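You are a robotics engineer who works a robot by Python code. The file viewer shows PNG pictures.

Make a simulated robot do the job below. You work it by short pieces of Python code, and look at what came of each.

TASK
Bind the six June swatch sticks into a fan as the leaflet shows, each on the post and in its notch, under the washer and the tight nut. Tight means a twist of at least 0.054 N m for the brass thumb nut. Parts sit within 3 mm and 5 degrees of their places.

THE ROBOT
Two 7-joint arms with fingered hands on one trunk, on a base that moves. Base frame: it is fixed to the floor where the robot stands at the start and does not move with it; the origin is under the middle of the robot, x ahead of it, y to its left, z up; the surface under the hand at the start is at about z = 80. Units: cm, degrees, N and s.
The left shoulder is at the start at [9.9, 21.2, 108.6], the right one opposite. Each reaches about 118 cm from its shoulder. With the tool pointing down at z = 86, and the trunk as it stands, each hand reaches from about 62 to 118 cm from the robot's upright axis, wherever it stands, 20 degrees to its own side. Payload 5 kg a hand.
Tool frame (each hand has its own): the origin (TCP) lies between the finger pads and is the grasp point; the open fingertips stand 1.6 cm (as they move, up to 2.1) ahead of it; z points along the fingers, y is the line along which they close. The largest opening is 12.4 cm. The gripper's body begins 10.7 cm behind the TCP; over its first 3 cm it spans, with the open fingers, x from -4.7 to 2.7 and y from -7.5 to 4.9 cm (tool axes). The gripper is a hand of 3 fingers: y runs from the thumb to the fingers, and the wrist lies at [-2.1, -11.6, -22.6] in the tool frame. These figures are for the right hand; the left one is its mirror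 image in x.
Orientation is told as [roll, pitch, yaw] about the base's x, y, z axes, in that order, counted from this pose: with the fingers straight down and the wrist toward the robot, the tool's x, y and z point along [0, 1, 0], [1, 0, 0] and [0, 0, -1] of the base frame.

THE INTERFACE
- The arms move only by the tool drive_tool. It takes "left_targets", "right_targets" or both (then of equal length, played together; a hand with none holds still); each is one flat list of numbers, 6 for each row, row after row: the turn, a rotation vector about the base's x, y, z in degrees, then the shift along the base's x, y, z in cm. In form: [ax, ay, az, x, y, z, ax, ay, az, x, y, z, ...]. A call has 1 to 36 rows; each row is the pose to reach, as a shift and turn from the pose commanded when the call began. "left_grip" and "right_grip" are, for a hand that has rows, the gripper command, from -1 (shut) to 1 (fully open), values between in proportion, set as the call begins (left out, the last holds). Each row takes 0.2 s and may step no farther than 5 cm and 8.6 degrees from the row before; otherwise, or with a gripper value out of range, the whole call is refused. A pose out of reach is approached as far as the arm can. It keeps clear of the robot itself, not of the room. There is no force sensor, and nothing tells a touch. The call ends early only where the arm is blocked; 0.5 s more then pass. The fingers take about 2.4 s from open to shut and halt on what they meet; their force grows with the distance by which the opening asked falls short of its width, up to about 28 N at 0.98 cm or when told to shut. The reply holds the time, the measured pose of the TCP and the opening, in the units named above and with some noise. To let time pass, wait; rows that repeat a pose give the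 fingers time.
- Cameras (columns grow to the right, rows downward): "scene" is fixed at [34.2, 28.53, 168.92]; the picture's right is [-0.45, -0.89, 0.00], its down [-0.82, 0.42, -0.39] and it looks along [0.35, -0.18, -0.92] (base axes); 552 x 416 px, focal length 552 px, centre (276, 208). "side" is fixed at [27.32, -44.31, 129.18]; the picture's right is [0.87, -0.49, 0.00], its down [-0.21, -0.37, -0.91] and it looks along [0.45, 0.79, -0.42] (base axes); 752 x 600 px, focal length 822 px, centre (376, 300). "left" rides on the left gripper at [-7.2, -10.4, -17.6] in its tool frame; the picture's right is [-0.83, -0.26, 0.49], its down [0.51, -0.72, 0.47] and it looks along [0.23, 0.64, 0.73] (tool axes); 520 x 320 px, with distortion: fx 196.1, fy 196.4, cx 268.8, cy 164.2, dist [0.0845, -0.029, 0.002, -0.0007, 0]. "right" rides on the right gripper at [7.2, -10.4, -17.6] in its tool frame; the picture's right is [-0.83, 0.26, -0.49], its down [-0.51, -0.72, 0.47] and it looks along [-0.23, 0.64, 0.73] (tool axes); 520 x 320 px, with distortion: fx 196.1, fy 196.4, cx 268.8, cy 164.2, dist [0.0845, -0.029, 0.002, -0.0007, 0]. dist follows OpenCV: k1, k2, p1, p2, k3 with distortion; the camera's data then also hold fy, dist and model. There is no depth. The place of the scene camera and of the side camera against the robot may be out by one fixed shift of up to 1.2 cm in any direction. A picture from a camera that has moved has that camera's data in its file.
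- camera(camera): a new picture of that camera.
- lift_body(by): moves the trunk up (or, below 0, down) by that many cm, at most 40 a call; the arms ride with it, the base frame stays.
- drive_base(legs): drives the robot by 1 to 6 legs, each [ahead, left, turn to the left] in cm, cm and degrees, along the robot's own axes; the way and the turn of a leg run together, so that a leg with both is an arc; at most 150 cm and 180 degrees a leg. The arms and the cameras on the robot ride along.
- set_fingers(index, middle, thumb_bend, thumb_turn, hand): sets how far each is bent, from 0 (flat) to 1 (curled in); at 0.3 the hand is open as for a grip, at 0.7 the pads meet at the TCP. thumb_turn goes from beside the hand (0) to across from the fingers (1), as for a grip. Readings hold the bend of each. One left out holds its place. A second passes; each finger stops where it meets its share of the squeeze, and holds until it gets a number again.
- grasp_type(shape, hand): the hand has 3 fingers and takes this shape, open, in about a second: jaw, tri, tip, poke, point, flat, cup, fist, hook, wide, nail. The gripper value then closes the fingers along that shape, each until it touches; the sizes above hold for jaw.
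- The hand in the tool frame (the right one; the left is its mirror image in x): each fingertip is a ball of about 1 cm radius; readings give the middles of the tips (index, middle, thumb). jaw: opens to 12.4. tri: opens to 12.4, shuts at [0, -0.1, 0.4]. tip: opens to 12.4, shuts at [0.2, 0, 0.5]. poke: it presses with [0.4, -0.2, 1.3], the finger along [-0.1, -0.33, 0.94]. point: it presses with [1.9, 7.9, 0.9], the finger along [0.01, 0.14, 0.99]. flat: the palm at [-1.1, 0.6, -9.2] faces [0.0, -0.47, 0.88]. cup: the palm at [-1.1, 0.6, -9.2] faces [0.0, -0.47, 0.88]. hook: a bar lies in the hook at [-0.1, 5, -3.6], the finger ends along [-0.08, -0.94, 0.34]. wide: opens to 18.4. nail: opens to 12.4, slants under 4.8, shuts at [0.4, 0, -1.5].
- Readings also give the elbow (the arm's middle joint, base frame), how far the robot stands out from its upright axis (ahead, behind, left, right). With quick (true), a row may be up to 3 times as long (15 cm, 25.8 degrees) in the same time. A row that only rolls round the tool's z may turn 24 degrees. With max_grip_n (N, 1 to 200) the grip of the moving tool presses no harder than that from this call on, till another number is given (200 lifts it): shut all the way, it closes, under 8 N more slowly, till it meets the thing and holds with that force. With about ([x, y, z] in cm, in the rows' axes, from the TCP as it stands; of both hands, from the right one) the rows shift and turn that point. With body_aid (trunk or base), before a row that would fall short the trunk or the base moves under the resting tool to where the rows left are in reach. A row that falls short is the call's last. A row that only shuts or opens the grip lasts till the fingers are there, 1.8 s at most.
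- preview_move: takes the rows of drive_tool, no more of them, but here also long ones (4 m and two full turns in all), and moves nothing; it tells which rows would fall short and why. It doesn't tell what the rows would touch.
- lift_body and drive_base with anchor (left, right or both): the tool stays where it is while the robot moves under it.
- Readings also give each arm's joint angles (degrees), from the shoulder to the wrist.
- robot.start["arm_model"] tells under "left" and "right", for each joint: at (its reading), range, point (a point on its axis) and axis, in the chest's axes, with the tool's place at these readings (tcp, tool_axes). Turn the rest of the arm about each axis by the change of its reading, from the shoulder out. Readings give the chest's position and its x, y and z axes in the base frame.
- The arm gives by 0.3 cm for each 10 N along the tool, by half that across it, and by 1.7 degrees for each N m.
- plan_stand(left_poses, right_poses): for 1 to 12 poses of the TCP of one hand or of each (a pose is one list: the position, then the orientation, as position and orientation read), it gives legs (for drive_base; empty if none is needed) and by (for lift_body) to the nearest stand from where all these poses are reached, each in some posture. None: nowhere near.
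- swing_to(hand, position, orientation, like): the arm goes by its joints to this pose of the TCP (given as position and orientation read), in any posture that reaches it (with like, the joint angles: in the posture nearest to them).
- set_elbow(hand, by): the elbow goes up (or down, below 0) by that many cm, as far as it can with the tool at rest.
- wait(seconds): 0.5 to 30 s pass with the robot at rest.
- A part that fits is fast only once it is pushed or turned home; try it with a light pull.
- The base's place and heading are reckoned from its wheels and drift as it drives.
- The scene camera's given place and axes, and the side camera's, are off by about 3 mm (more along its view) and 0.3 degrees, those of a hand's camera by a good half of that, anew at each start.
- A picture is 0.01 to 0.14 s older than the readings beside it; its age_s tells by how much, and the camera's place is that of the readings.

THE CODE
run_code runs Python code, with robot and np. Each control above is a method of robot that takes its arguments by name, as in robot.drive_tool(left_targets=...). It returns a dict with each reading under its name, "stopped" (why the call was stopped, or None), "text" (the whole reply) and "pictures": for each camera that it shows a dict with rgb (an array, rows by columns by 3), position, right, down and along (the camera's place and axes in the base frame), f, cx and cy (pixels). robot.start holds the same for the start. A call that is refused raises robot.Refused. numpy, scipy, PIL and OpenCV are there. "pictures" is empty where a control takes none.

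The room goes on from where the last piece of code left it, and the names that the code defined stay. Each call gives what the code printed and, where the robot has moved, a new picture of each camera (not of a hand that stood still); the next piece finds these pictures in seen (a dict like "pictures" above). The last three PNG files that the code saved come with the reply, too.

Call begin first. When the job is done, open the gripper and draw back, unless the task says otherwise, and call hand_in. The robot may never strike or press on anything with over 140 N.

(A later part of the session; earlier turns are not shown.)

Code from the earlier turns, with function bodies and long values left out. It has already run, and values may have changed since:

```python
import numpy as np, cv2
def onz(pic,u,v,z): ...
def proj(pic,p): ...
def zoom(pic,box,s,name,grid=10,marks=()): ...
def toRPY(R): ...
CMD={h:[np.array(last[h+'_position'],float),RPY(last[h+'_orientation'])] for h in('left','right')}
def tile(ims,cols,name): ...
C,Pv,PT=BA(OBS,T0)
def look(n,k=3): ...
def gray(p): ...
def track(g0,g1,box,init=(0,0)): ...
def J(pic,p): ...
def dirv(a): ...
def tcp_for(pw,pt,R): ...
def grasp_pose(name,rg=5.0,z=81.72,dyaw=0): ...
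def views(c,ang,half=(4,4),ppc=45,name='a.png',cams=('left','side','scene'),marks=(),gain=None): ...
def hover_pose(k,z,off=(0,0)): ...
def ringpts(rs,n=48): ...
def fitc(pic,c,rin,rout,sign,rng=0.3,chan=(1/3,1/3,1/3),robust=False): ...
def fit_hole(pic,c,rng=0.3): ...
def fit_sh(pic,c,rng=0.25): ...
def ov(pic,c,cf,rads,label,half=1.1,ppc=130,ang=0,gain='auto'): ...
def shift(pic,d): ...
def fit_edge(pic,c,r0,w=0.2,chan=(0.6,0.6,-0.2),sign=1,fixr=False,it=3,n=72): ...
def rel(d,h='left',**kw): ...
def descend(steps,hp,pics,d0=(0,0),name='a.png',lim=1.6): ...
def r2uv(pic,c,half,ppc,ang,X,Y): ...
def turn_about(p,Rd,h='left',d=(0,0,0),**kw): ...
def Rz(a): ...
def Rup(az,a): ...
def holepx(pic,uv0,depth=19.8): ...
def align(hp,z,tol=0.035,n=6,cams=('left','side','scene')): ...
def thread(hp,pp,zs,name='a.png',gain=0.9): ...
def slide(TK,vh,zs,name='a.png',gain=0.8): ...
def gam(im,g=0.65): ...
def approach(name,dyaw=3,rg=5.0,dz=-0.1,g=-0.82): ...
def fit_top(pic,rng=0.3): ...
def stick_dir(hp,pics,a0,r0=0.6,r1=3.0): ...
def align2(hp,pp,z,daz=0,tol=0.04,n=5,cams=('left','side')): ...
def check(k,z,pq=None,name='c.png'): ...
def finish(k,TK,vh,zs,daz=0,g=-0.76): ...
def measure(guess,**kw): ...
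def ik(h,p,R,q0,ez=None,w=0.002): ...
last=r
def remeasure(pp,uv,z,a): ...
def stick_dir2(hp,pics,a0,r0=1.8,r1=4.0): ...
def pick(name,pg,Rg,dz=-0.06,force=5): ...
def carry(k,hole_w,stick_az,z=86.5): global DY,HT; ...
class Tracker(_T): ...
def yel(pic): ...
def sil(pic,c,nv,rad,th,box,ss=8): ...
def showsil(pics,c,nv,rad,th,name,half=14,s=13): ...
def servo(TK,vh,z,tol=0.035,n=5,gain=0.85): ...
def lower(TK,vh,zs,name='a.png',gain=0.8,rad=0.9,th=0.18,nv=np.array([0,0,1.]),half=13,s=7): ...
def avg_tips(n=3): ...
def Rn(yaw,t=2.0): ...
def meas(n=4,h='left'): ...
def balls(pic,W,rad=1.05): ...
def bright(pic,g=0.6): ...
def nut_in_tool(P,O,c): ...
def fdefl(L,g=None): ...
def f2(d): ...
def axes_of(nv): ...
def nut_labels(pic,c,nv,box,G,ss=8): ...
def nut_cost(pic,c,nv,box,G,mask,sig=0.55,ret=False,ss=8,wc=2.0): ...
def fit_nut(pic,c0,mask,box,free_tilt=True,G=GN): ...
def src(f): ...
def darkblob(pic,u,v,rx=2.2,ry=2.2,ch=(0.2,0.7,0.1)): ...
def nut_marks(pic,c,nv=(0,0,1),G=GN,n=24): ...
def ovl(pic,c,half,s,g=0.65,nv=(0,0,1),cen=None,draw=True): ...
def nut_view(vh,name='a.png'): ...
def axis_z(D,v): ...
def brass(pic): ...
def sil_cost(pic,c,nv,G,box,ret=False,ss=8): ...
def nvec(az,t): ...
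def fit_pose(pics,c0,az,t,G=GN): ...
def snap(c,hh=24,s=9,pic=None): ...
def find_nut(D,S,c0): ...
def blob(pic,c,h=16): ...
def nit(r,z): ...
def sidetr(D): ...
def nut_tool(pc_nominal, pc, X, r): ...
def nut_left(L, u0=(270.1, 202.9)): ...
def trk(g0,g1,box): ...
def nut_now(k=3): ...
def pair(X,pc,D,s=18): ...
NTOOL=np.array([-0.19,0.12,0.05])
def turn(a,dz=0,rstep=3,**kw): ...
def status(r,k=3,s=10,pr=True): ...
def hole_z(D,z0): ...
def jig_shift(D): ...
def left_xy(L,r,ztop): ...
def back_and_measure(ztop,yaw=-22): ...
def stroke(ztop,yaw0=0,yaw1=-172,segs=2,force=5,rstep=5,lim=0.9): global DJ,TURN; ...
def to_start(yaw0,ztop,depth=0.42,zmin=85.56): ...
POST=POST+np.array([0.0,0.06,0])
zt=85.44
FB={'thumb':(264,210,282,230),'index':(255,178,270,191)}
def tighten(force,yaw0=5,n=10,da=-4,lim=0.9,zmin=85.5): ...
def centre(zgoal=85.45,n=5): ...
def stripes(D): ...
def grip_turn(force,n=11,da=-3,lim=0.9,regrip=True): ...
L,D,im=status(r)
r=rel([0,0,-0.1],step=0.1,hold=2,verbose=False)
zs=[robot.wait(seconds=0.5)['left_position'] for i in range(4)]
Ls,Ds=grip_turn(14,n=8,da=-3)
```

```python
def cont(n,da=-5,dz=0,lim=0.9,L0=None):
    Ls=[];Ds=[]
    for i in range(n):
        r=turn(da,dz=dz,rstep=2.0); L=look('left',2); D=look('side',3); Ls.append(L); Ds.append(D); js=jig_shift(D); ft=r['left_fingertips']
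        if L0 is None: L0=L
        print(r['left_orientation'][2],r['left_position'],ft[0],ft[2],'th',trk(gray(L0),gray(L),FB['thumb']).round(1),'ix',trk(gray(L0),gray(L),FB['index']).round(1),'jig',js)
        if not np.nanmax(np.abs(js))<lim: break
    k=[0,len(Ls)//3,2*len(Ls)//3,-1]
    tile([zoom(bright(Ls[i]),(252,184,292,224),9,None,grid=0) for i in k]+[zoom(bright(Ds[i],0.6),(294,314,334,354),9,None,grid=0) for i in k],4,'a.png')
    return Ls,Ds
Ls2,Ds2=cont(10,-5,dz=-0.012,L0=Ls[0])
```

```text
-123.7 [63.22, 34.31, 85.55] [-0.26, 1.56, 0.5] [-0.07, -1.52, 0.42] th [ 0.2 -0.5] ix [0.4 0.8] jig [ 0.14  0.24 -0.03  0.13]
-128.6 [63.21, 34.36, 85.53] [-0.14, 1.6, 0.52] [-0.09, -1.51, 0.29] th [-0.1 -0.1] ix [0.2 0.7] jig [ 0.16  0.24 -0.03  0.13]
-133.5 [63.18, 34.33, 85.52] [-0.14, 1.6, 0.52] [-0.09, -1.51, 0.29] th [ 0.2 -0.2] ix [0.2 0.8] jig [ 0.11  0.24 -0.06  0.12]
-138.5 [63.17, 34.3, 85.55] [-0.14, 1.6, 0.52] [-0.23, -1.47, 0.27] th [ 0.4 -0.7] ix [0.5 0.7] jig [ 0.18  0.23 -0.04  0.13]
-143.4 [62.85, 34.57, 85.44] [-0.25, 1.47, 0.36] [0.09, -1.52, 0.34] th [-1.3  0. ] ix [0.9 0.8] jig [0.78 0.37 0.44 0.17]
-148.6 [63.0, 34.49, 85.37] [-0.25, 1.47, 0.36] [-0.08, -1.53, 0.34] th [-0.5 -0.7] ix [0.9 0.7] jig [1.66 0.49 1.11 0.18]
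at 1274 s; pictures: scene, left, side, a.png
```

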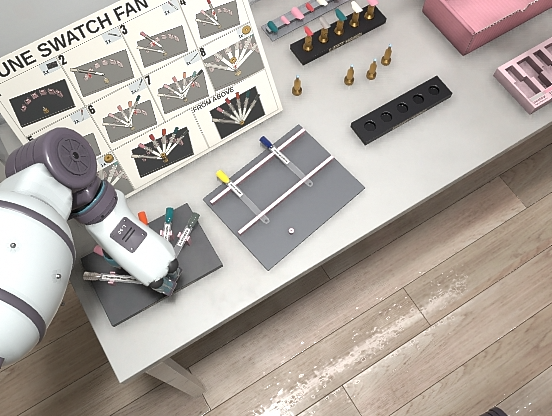

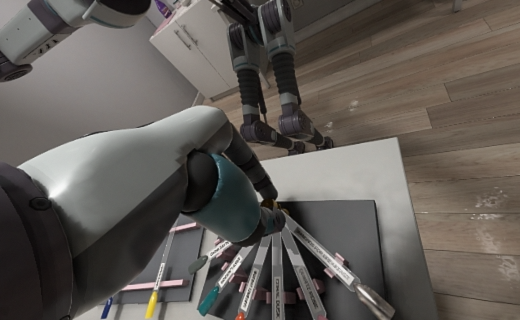

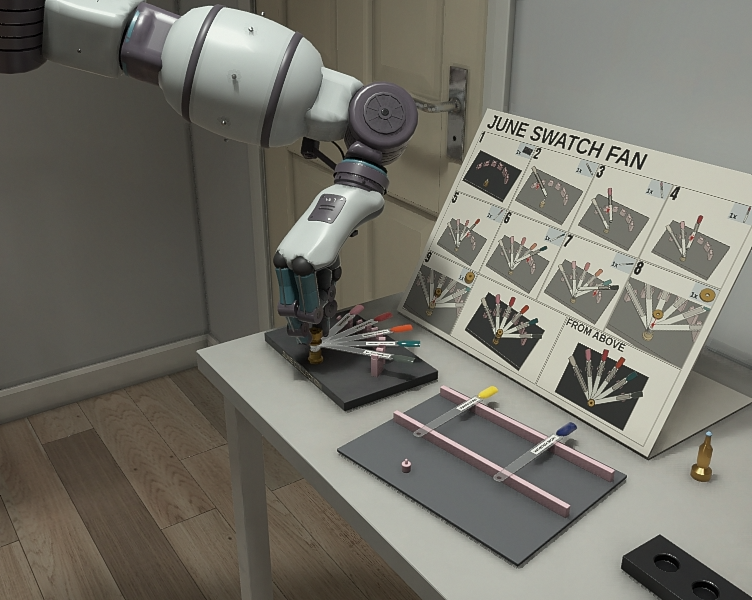

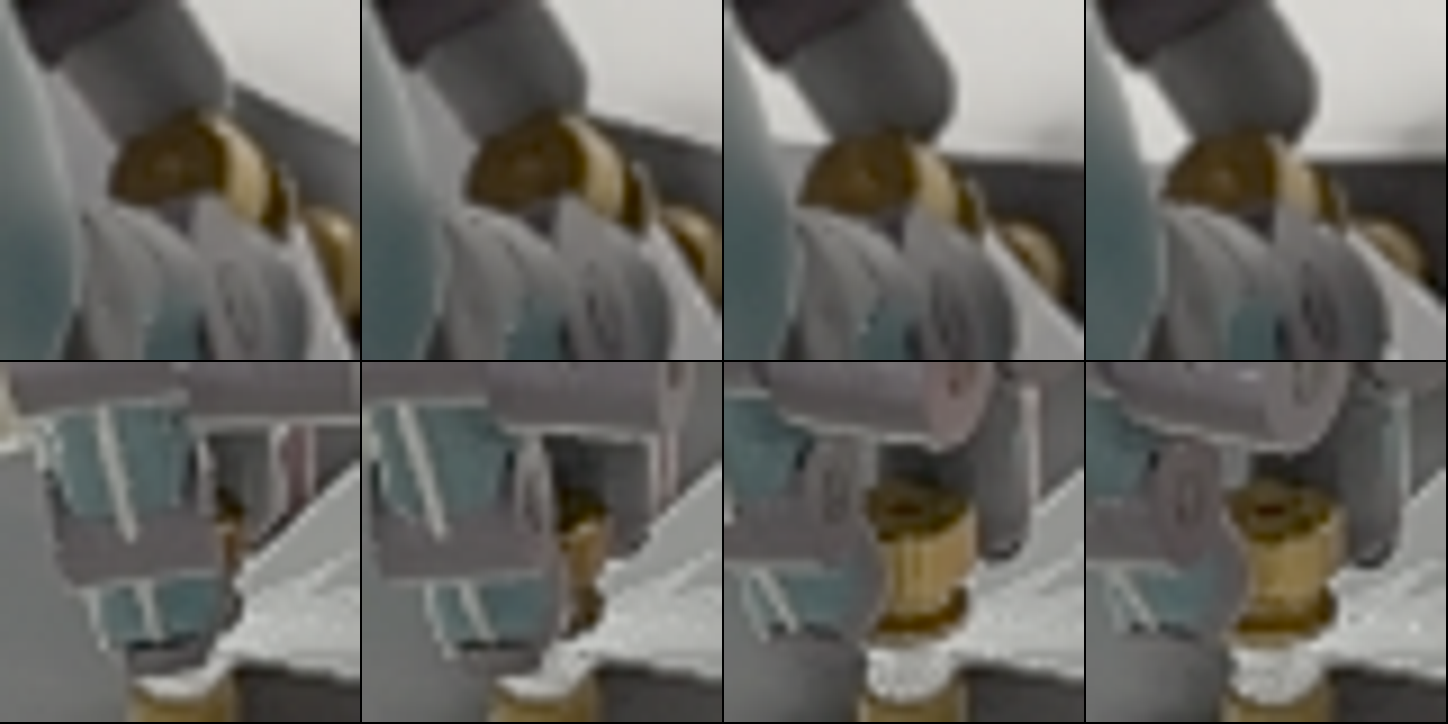

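```python
print(last['text'])
r=rel([0,0,0],grip=-0.6,hold=4,verbose=False)
r=rel([0,0,0.5],step=0.15,hold=1,verbose=False)
print(r['text']); print(CMD['left'][0],toRPY(CMD['left'][1]))
L,D,im=status(r,k=6)
tile(im,2,'a.png')
```

```text
t: 1273.4
left_position: [63.0, 34.49, 85.37]
left_orientation: [-0.1, -1.7, -148.6]
left_width: 1.26
left_shape: tip
left_bend: [0.66, 1.0, 0.67, 1.0]
left_fingertips: [[-0.25, 1.47, 0.36], [1.34, -0.29, -7.09], [-0.08, -1.53, 0.34]]
left_joint angles: [-31.1, 124.7, 52.0, 94.7, 136.8, -90.5, -121.3]
left_elbow: [36.82, 59.09, 120.8]
right_position: [68.1, -31.82, 106.1]
right_orientation: [0.2, -0.1, 30.1]
right_width: 11.64
right_shape: nail
right_bend: [0.31, 0.93, 0.3, 0.97]
right_fingertips: [[0.13, 7.15, 0.32], [-1.23, -0.42, -5.67], [0.01, -7.18, 0.2]]
right_joint angles: [139.3, 73.1, -83.9, 114.4, 94.0, -70.0, 13.6]
right_elbow: [26.29, -65.86, 115.34]
left joints allow a turn about the tool's z of: [70.0, -270.0]
trunk travel left (down, up): [-29.9, 26.4]
robot x, y, heading: [0.16, -0.06, -0.1]
stands out: [80.9, 29.4, 68.3, 74.2]
chest position: [7.71, 0.06, 112.14]
chest axes: [[0.8194, -0.0001, -0.5733], [0.0, 1.0, -0.0002], [0.5733, 0.0002, 0.8194]]
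t: 1279.5
left_position: [63.15, 34.17, 85.84]
left_orientation: [-0.1, -1.7, -148.7]
left_width: 2.53
left_shape: tip
left_bend: [0.61, 0.93, 0.62, 1.0]
left_fingertips: [[-0.26, 2.29, 0.52], [1.33, -0.4, -5.75], [0.01, -2.29, 0.36]]
left_joint angles: [-30.8, 124.8, 52.1, 94.7, 137.0, -90.8, -121.2]
left_elbow: [37.51, 58.76, 121.11]
right_position: [68.12, -31.94, 106.02]
right_orientation: [0.3, 0.0, 30.1]
right_width: 11.64
right_shape: nail
right_bend: [0.31, 0.93, 0.3, 0.97]
right_fingertips: [[0.13, 7.15, 0.32], [-1.23, -0.42, -5.67], [0.01, -7.18, 0.2]]
right_joint angles: [139.3, 73.1, -83.9, 114.4, 94.0, -70.0, 13.6]
right_elbow: [26.29, -65.86, 115.34]
left joints allow a turn about the tool's z of: [70.0, -270.0]
trunk travel left (down, up): [-29.9, 26.4]
robot x, y, heading: [0.16, -0.06, -0.1]
stands out: [81.0, 29.4, 68.2, 74.2]
chest position: [7.77, -0.01, 112.1]
chest axes: [[0.8191, 0.0, -0.5737], [0.0, 1.0, 0.0], [0.5737, 0.0, 0.8191]]
[63.178 34.467 85.6  ] [   0.    -1.8 -149. ]
yaw -148.7 z 85.84 post in tool [-0.27  0.   -0.04] tips [-0.26, 2.29, 0.52] [0.01, -2.29, 0.36] jig [1.67 0.49 1.11 0.2 ]
at 1281 s; pictures: scene, left, side, a.png
```

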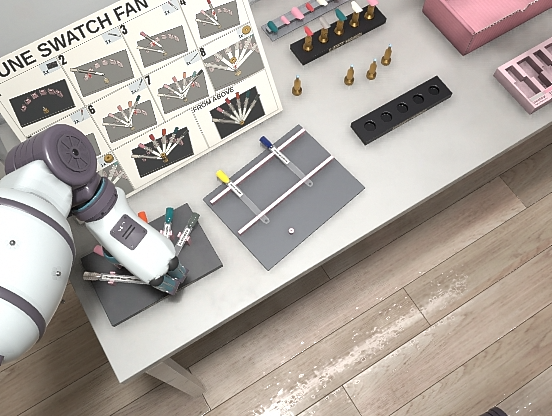

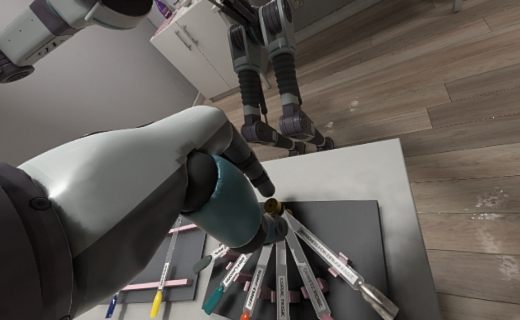

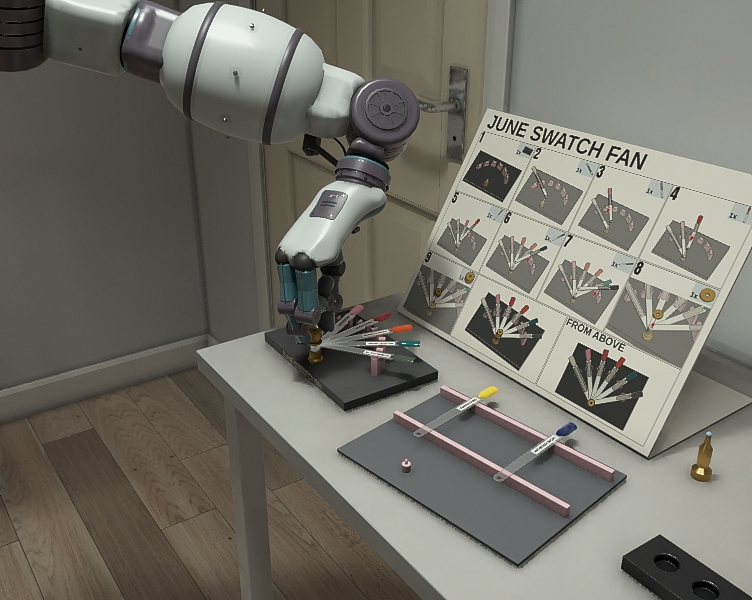

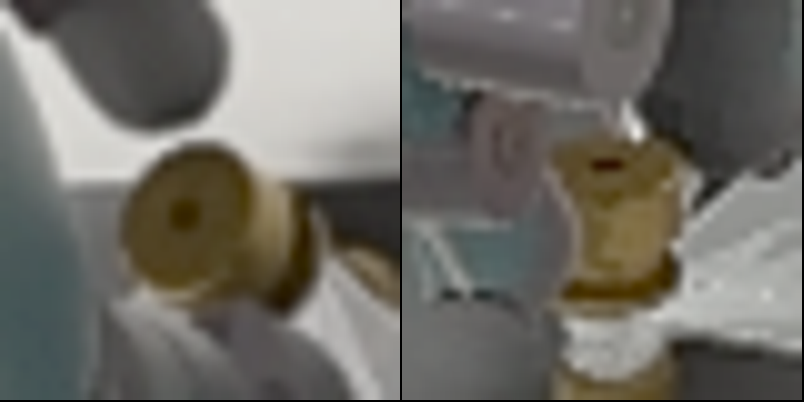

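```python
r=rel([0,0,2.5],step=0.5,verbose=False)
r=turn(22-toRPY(CMD['left'][1])[2],rstep=7.5)
print(r['left_position'],r['left_elbow'],CMD['left'][0])
r=robot.set_elbow(hand='left',by=-8); last=r
print(r['left_position'],r['left_orientation'],r['left_elbow'],r['left_joint angles'],r['stopped'])
L=look('left',4); D=look('side',8); S=look('scene',4)
u=proj(D,np.r_[POST[:2],zt]); b=darkblob(D,u[0]+1.4,u[1]+0.3,ry=1.8); print(u,b)
u=proj(L,np.r_[POST[:2],zt]); a=darkblob(L,u[0],u[1],ry=2.0); a=darkblob(L,a[0],a[1],ry=2.0); print(u,a,onz(L,a[0],a[1],zt),onz(D,b[0],b[1],zt))
tile([zoom(bright(L),(int(u[0])-20,int(u[1])-20,int(u[0])+20,int(u[1])+20),12,None,grid=0),zoom(bright(D,0.6),(294,314,334,354),12,None,grid=0)],2,'a.png')
print(jig_shift(D))
```

```text
[62.79, 34.62, 88.47] [23.86, 65.67, 121.95] [62.793 34.698 88.1  ]
[62.82, 34.66, 88.42] [-0.1, -1.9, 22.1] [23.55, 66.96, 114.14] [-33.2, 103.7, 67.3, 134.4, 53.4, -79.4, 84.7] None
[313.206 329.361] [313.99 330.1   48.61  -0.85   2.4   50.09   1.36   0.55]
[280.527 211.99 ] [283.18 211.71  28.84   0.28  -0.46  15.4    1.1    1.25] [63.011 34.045 85.44 ] [63.008 34.176 85.44 ]
[1.68 0.49 1.12 0.21]
at 1295 s; pictures: scene, left, side, a.png
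```

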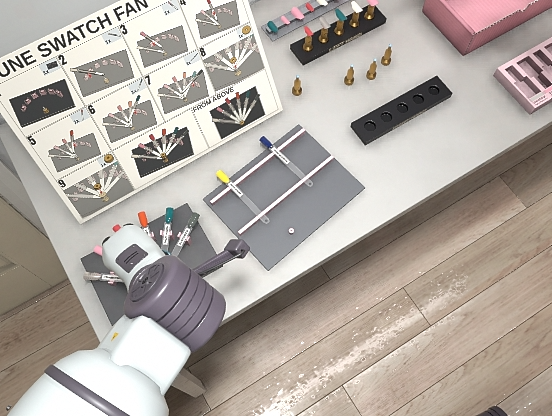

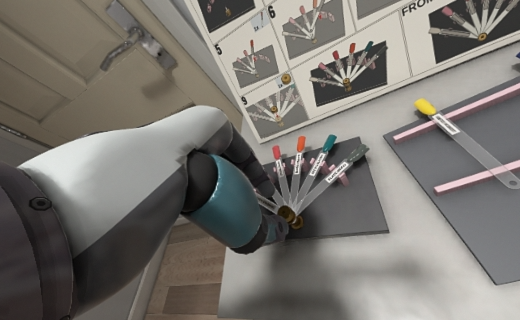

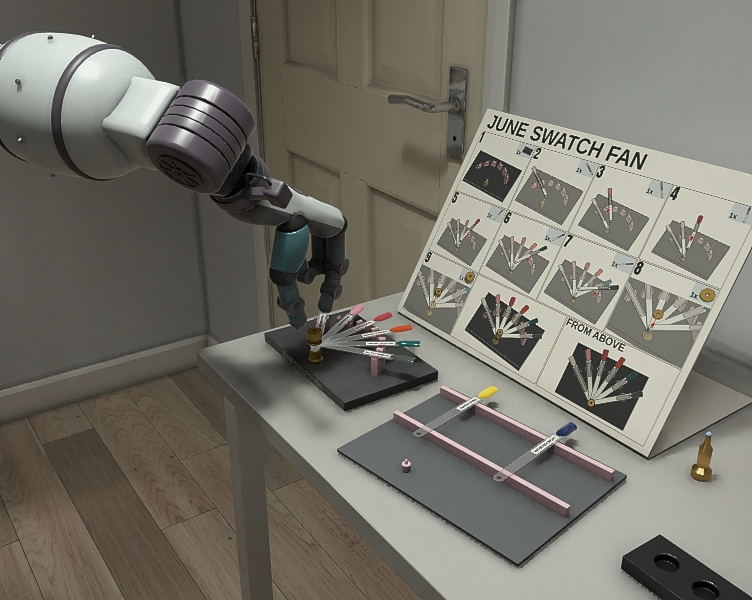

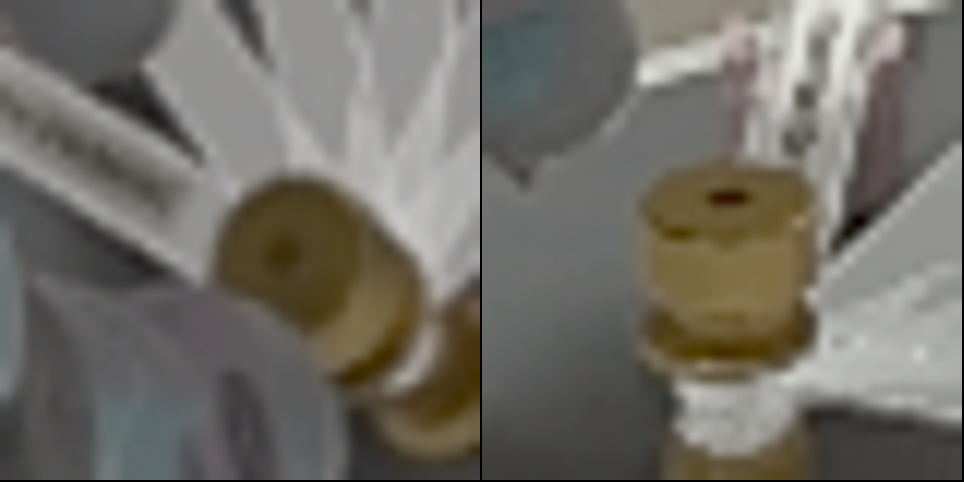

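```python
POST=np.array(POST,float); POST[:2]=[63.01,34.12]; DJ=D
P=np.mean([robot.wait(seconds=0.5)['left_position'] for i in range(3)],0)
R=CMD['left'][1]
goal=np.r_[POST[:2],zt]-R@np.array([-0.19,0.1,0.0]); print(goal,P)
d=goal-P; r=rel([d[0],d[1],0],step=0.2,hold=1,verbose=False); r=rel([0,0,d[2]+0.5],step=0.4,hold=1,verbose=False)
def meas(k=3):
    rs=[robot.wait(seconds=0.5) for i in range(k)]
    return np.mean([x['left_position'] for x in rs],0),rs[-1]
def centre2(zgoal,n=5,tgt=(-0.19,0.1)):
    global last
    for i in range(n):
        P,r=meas(3); L=look('left',3); t,a=left_xy(L,r,zt)
        e=t[:2]-np.array(tgt); dz=zgoal-P[2]
        print('  nut in tool',t.round(2),np.round(a,1),'P',P.round(2),'cmd',CMD['left'][0].round(2))
        if (np.linalg.norm(e)<0.1 and abs(dz)<0.06) or i==n-1: break
        d=CMD['left'][1]@np.r_[np.clip(0.6*e,-0.15,0.15),0]; d[2]=np.clip(0.8*dz,-0.25,0.25); rel(d,step=0.1,hold=1,verbose=False)
    return r,L
r,L=centre2(85.38,n=6)
L,D,im=status(r,k=6); tile(im,2,'a.png')
```

```text
[62.846 34.259 85.437] [62.78 34.51 88.27]
  nut in tool [-0.55  0.15  0.64] [272.9 205. ] P [62.84 34.56 86.07] cmd [62.86 34.45 85.77]
  nut in tool [-0.08  0.26  0.47] [271.1 205. ] P [62.78 34.21 85.9 ] cmd [62.94 34.32 85.52]
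  nut in tool [-0.26 -0.06  0.2 ] [270.1 205.5] P [63.03 34.3  85.64] cmd [63.01 34.42 85.27]
  nut in tool [-0.25  0.1  -0.16] [268.4 203.3] P [62.84 34.27 85.28] cmd [62.94 34.35 85.06]
  nut in tool [-0.24 -0.12 -0.01] [268.4 204.4] P [62.98 34.17 85.43] cmd [62.95 34.31 85.14]
  nut in tool [-0.05  0.24 -0.  ] [267.5 203.4] P [62.88 34.05 85.43] cmd [62.84 34.23 85.1 ]
yaw 22.1 z 85.43 post in tool [ 0.01  0.16 -0.44] tips [-0.26, 2.29, 0.52] [0.01, -2.29, 0.36] jig [ 0.04 -0.07 -0.03  0.02]
at 1322 s; pictures: scene, left, side, a.png
```

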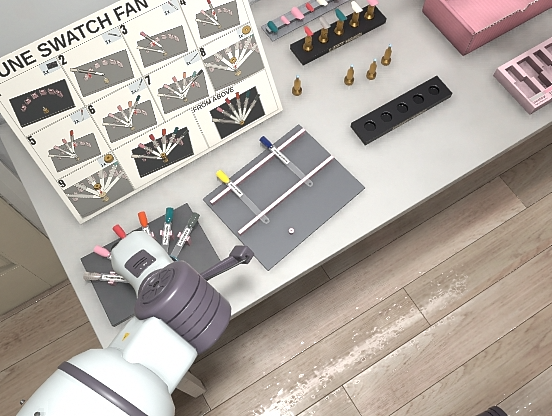

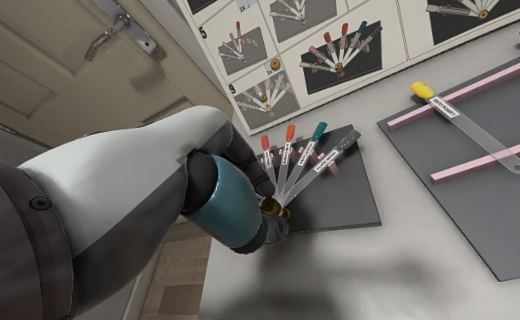

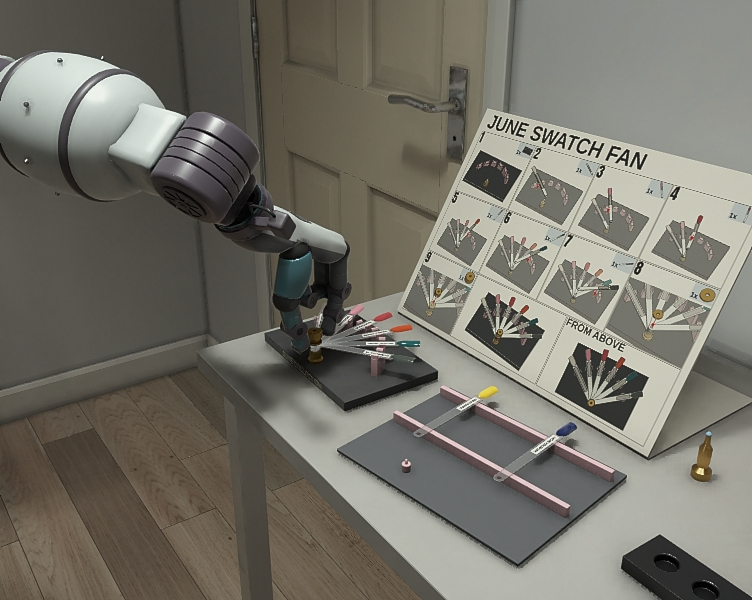

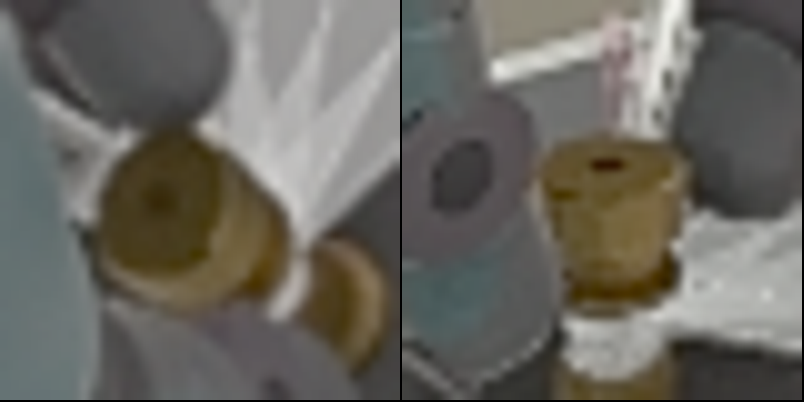

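```python
print(C['left'])
q=robot.camera(camera='left'); pic=q['pictures']['left']; print(q.keys()); print({k:v for k,v in pic.items() if k!='rgb'})
```

```text
[-0.011  0.116 -0.004 -0.008  0.202  0.09 ]
dict_keys(['stopped', 'text', 'taken', 'pictures'])
{'position': array([ 55.52,  23.2 , 102.8 ]), 'right': array([ 0.086, -0.862, -0.499]), 'down': array([-0.845,  0.202, -0.495]), 'along': array([ 0.528,  0.464, -0.711]), 'f': 196.1, 'cx': 268.8, 'cy': 164.2, 'fy': 196.4, 'dist': array([ 0.085, -0.029,  0.002, -0.001,  0.   ]), 'model': 'radial', 'age_s': 0.083}
at 1324 s; pictures: none, as the robot has not moved
```

```python
JP=np.array([[-7.7,-2.4],[4.7,-6.7]])
def holepix(L,u0=(270,203)):
    a=darkblob(L,u0[0],u0[1],ry=2.0); a=darkblob(L,a[0],a[1],ry=2.0); return np.array(a[:2])
def centre3(tp=(269.7,202.8),n=5):
    for i in range(n):
        L=look('left',3); a=holepix(L); e=np.linalg.solve(JP,np.array(tp)-a)
        print('  pix',a.round(1),'move',(-e).round(2),last['left_position'])
        if np.linalg.norm(e)<0.07 or i==n-1: break
        d=CMD['left'][1]@np.r_[np.clip(-0.8*e,-0.2,0.2),0]; d[2]=0; rel(d,step=0.1,hold=2,verbose=False)
    return L
L=centre3()
ims=[]
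for F in (3,6,10,16,22):
    r=rel([0,0,0],grip=-1,hold=7,max_grip_n=F,verbose=False); r=robot.wait(seconds=1.5)
    L=look('left',3); D=look('side',4)
    print(F,r['left_width'],r['left_fingertips'][0],r['left_fingertips'][2],r['left_bend'],r['left_position'],'jig',jig_shift(D))
    ims.append((zoom(bright(L),(252,184,292,224),7,None,grid=0),zoom(bright(D,0.6),(294,314,334,354),7,None,grid=0)))
    if np.nanmax(np.abs(jig_shift(D)))>1.5: break
tile([i[0] for i in ims]+[i[1] for i in ims],len(ims),'a.png')
```

```text
pix [267.4 203.7] move [0.28 0.07] [62.87, 34.04, 85.43]
  pix [269.3 203.4] move [ 0.07 -0.04] [62.84, 34.38, 85.46]
  pix [269.6 202.4] move [0.   0.05] [62.78, 34.4, 85.26]
3 1.57 [-0.2, 1.84, 0.51] [-0.08, -1.61, 0.32] [0.64, 0.97, 0.66, 1.0] [62.8, 34.39, 85.25] jig [ 0.01 -0.06 -0.03  0.02]
6 1.52 [-0.27, 1.66, 0.5] [-0.08, -1.61, 0.32] [0.64, 1.0, 0.66, 1.0] [62.81, 34.4, 85.24] jig [ 0.01 -0.05 -0.01  0.02]
10 1.41 [-0.27, 1.66, 0.5] [0.02, -1.53, 0.29] [0.64, 1.0, 0.66, 1.0] [62.8, 34.39, 85.24] jig [ 0.03 -0.07 -0.03  0.02]
16 1.36 [-0.33, 1.71, 0.5] [0.02, -1.53, 0.29] [0.65, 1.0, 0.67, 1.0] [62.79, 34.4, 85.24] jig [ 0.02 -0.06 -0.02  0.02]
22 1.2 [-0.43, 1.56, 0.53] [0.02, -1.4, 0.27] [0.65, 1.0, 0.67, 1.0] [62.77, 34.43, 85.25] jig [ 0.01 -0.06 -0.02  0.01]
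at 1354 s; pictures: scene, left, side, a.png
```

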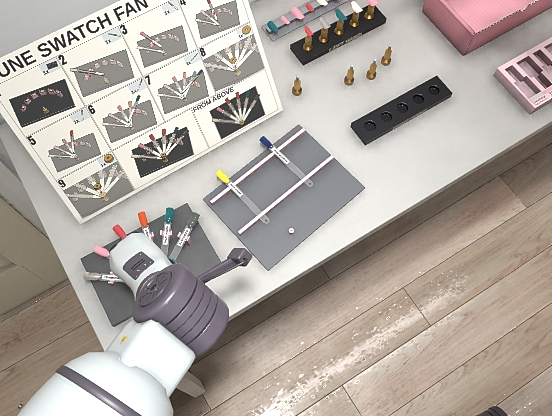

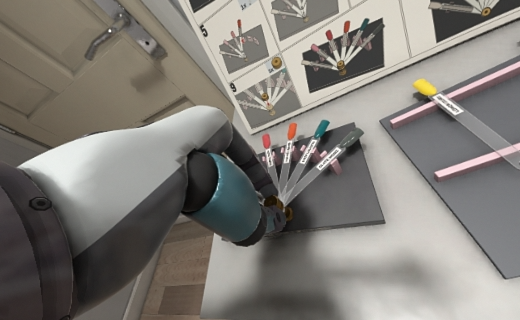

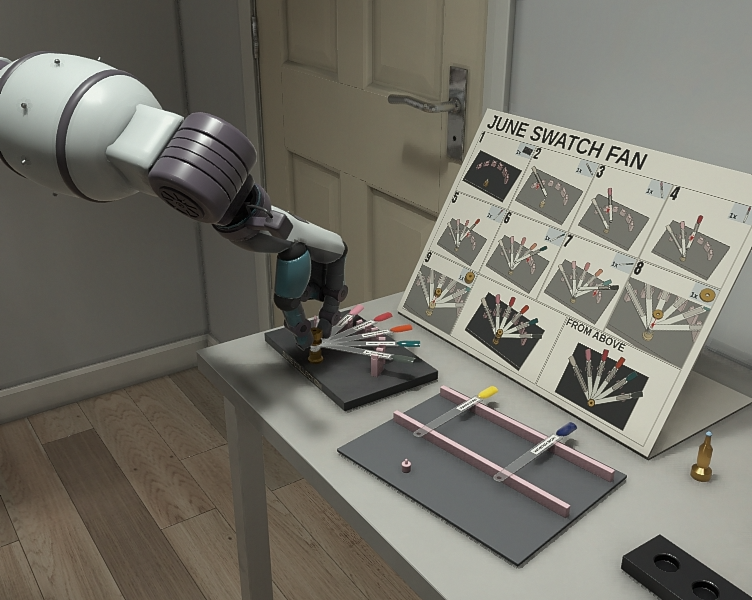

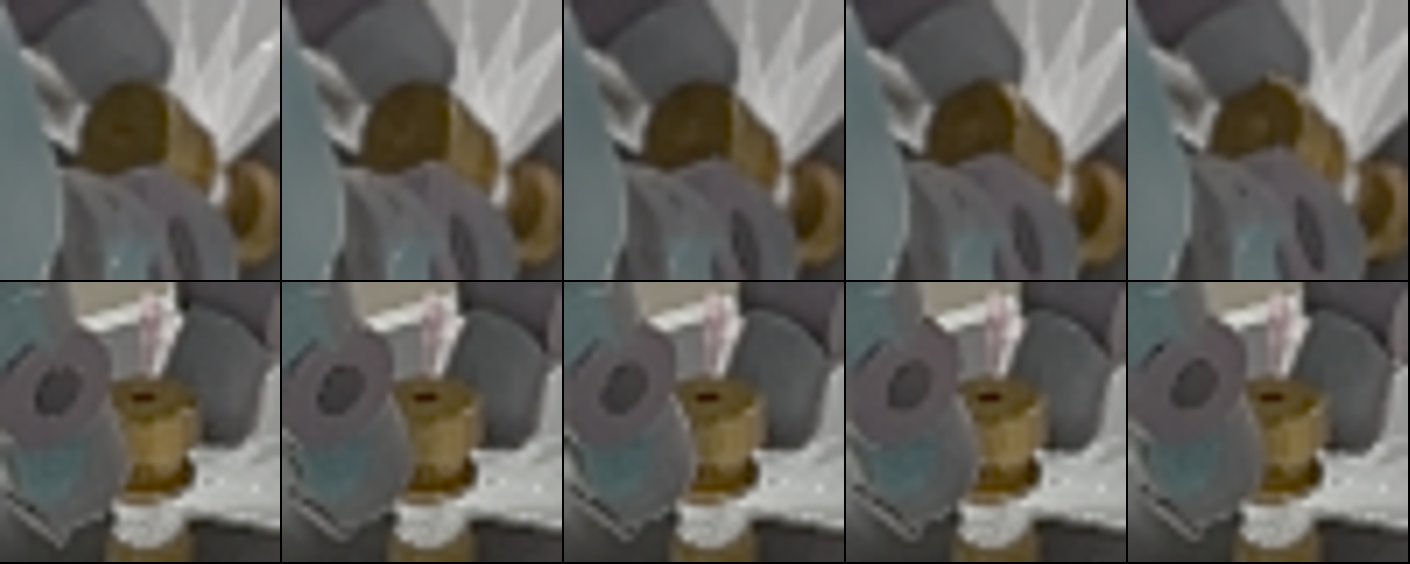

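```python
def band(D):
    g=np.asarray(D['rgbf'] if 'rgbf' in D else D['rgb'],float)[334:339,309:323,:2].mean((0,2)); return g[1:-1]-(g[:-2]+g[2:])/2
L0=look('left',3); D0=look('side',6); Ls=[L0]; Ds=[D0]; B=[band(D0)]
print(np.round(B[0]).astype(int))
for i in range(15):
    r=turn(-2,rstep=1.0); L=look('left',2); D=look('side',6); Ls.append(L); Ds.append(D); js=jig_shift(D); ft=r['left_fingertips']; B.append(band(D))
    print(r['left_orientation'][2],r['left_position'],r['left_width'],ft[0][0],ft[2][0],'th',trk(gray(L0),gray(L),FB['thumb']).round(1),'ix',trk(gray(L0),gray(L),FB['index']).round(1),'jig',js,np.round(B[-1]).astype(int))
    if not np.nanmax(np.abs(js))<2.0: break
tile([zoom(bright(d,0.6),(302,322,328,348),9,None,grid=0) for d in Ds],6,'a.png')
k=[0,len(Ls)//3,2*len(Ls)//3,-1]
tile([zoom(bright(Ls[i]),(252,184,292,224),9,None,grid=0) for i in k],4,'b.png')
```

```text
[ -1   0   6  -3  -5   3  -4   6   0   4 -11  19]
20.0 [62.66, 34.33, 85.2] 1.2 -0.43 -0.23 th [ 0.7 -0.5] ix [ 0.5 -0.2] jig [ 0.05 -0.05 -0.02  0.01] [ -1  -1   8  -5  -5   4  -4   6   0   5 -12  20]
18.1 [62.64, 34.31, 85.22] 1.19 -0.43 -0.21 th [ 0.7 -0.8] ix [ 0.4 -0.3] jig [ 0.18  0.03  0.07 -0.02] [ -1  -1   2   1  -7   6  -8  10  -3   6 -12  19]
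16.1 [62.68, 34.34, 85.23] 1.19 -0.43 -0.17 th [ 0.9 -0.8] ix [0.5 0.2] jig [ 0.16  0.04  0.08 -0.04] [ -1   0   3  -2  -5   3  -2   6  -2   5 -10  17]
14.3 [62.67, 34.34, 85.22] 1.2 -0.43 -0.21 th [ 0.7 -0.8] ix [ 0.5 -0.2] jig [ 0.17  0.03  0.1  -0.01] [ -1   2   4  -3  -5   3  -1   6  -2   7 -12  18]
12.3 [62.7, 34.29, 85.21] 1.25 -0.22 -0.19 th [ 0.3 -0.3] ix [-0.1 -0. ] jig [ 0.15  0.02  0.09 -0.01] [  0   3  -3   1  -6   3   1   4  -2   6 -12  17]
10.1 [62.86, 34.35, 85.27] 1.32 -0.22 -0.09 th [0.1 0.2] ix [0.  0.1] jig [ 0.14  0.02  0.11 -0.01] [ -1  -1   4  -1  -6   4   4   1  -2   8 -14  18]
8.1 [62.87, 34.32, 85.29] 1.31 -0.22 -0.09 th [-0.   0.3] ix [ 0.2 -0.1] jig [ 0.18  0.05  0.11 -0.02] [ -1   1   0   0  -5   5   1   2  -1   7 -13  17]
6.3 [62.84, 34.36, 85.29] 1.31 -0.22 0.0 th [-0.6  0.3] ix [ 0.  -0.1] jig [ 0.18  0.05  0.09 -0.01] [ -9   8  -4   1   0   4  -1   2  -1   8 -14  18]
4.5 [62.84, 34.36, 85.3] 1.31 -0.22 0.0 th [-0.6  0.3] ix [-0.2 -0.2] jig [ 0.21  0.02  0.07 -0.  ] [ -8   4  -2   2   0   3  -1   1  -1   8 -15  18]
2.4 [62.86, 34.36, 85.31] 1.31 -0.22 -0.11 th [-0.5  0.4] ix [-0.4 -0. ] jig [0.19 0.02 0.07 0.01] [ -7   5  -2   3   0   3  -2   2   0   7 -13  15]
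0.4 [62.83, 34.48, 85.45] 1.1 -0.22 -0.01 th [-0.6  0.4] ix [0.  0.5] jig [0.17 0.02 0.07 0.01] [ -4   2  -2   4  -1   2   0   2   0   6 -14  18]
-1.6 [62.88, 34.32, 85.41] 0.0 -0.42 0.06 th [-61.2  10.8] ix [ 8.5 11.2] jig [-7.1  -8.06 -2.92 -2.44] [ 2  0  0 -8  2  2  0  0  0  1  0  0]
at 1389 s; pictures: scene, left, side, a.png, b.png
```

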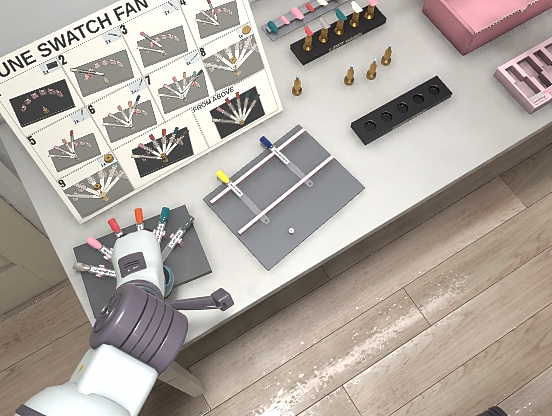

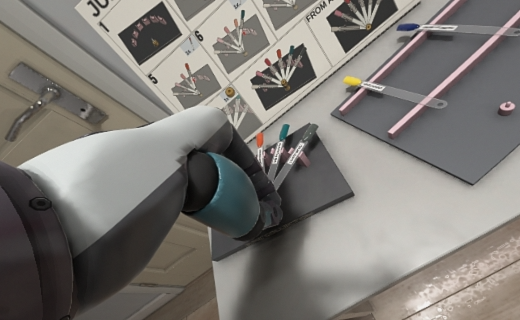

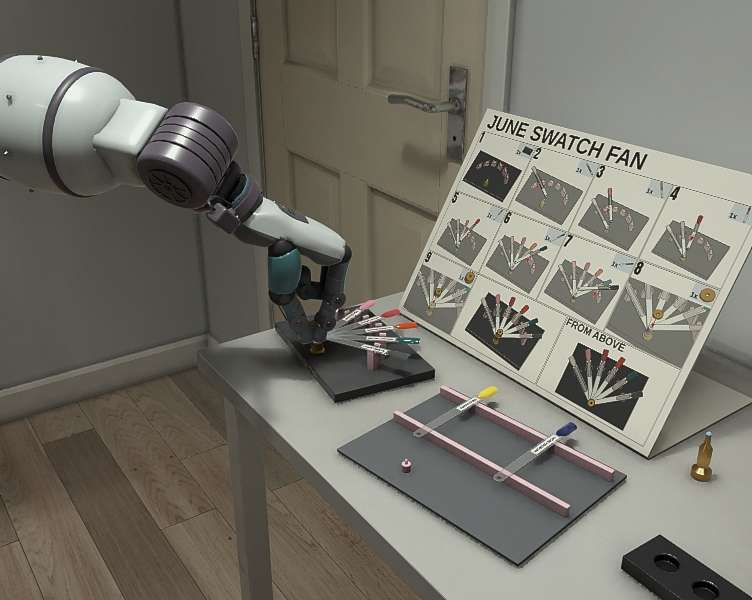

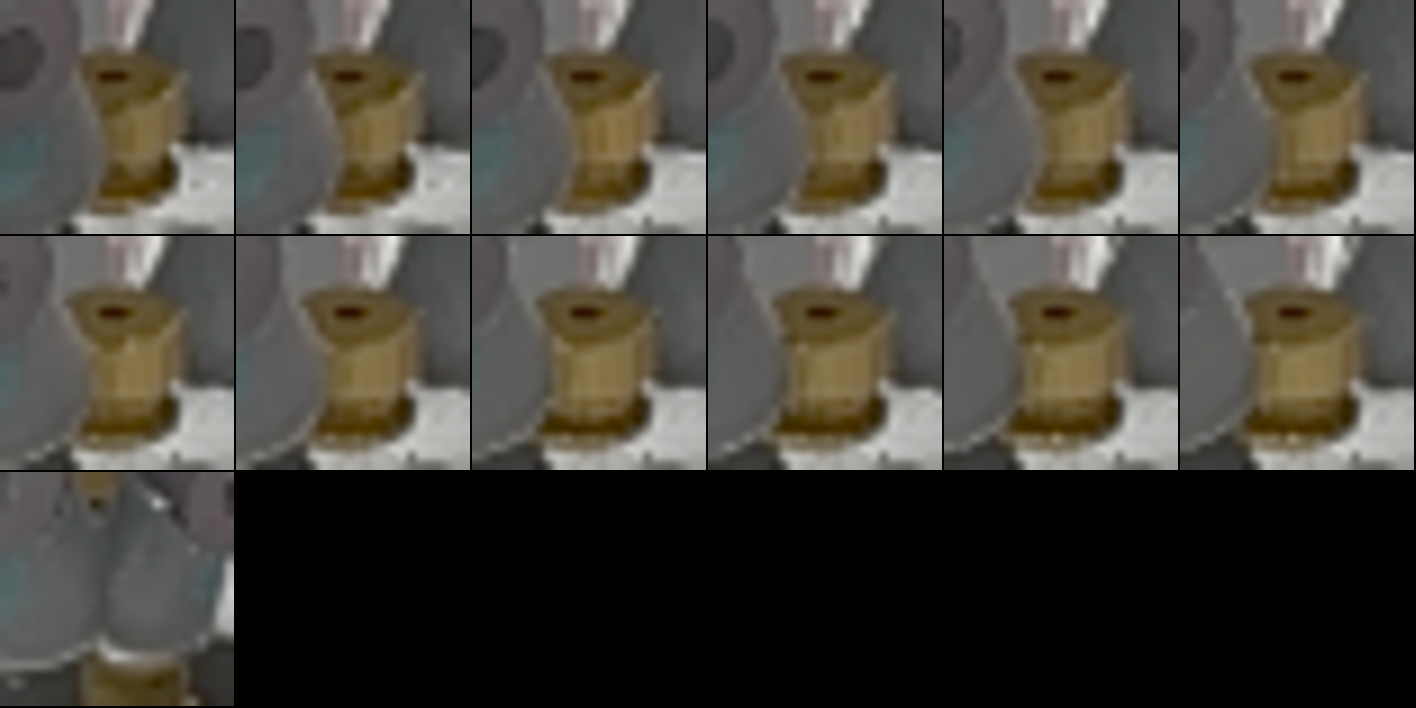

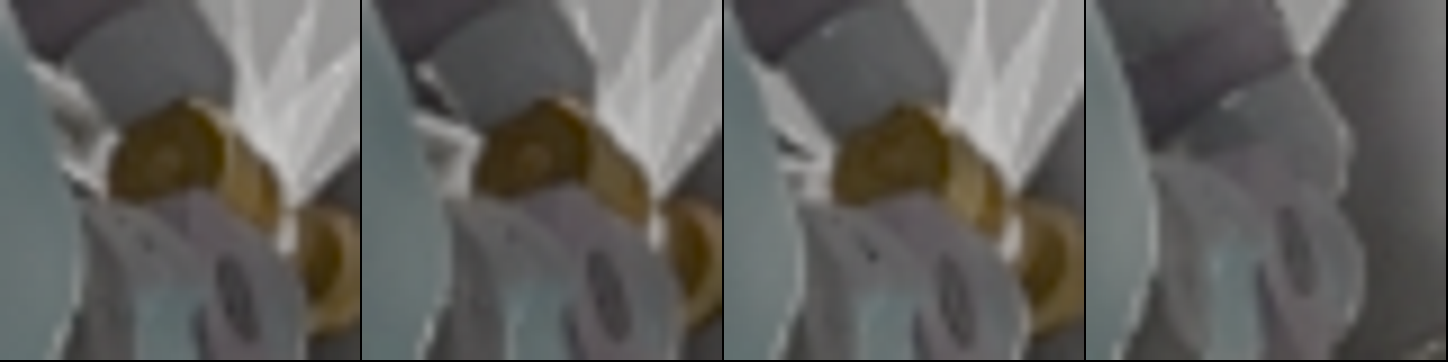

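```python
print(last['text'])
r=rel([0,0,4],step=0.5,verbose=False)
r=rel([0,0,4],step=1.0,grip=-0.6,verbose=False)
print(r['left_position'],r['left_width'],r['stopped'])
L=look('left',4); D=look('side',6); S=look('scene',6)
zoom(bright(D,0.7),(250,280,460,430),5,'a.png',grid=0)
zoom(S,(50,180,250,350),5,'b.png',grid=0)
zoom(bright(L),(200,110,400,290),5,'c.png',grid=0)
```

```text
t: 1387.7
left_position: [62.88, 34.32, 85.41]
left_orientation: [0.2, -1.8, -1.6]
left_width: 0.0
left_shape: tip
left_bend: [0.71, 0.97, 0.71, 1.0]
left_fingertips: [[-0.42, 0.51, 0.45], [1.12, -0.47, -6.56], [0.06, -0.85, 0.38]]
left_joint angles: [-32.7, 98.3, 62.8, 132.2, 55.9, -60.2, 58.7]
left_elbow: [19.78, 68.0, 112.23]
right_position: [68.13, -31.93, 106.01]
right_orientation: [0.3, 0.0, 30.1]
right_width: 11.64
right_shape: nail
right_bend: [0.31, 0.93, 0.3, 0.97]
right_fingertips: [[0.13, 7.15, 0.32], [-1.23, -0.42, -5.67], [0.01, -7.18, 0.2]]
right_joint angles: [141.7, 73.0, -85.1, 114.2, 94.8, -70.4, 13.6]
right_elbow: [25.94, -66.14, 115.43]
left joints allow a turn about the tool's z of: [220.0, -110.0]
trunk travel left (down, up): [-29.0, 27.3]
robot x, y, heading: [0.16, -0.06, -0.1]
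stands out: [75.8, 29.5, 76.5, 74.1]
chest position: [7.98, -0.04, 111.19]
chest axes: [[0.8149, 0.0, -0.5796], [0.0, 1.0, 0.0], [0.5796, 0.0, 0.8149]]
[62.76, 34.38, 93.3] 2.61 None
at 1398 s; pictures: scene, left, side, a.png, b.png, c.png
```

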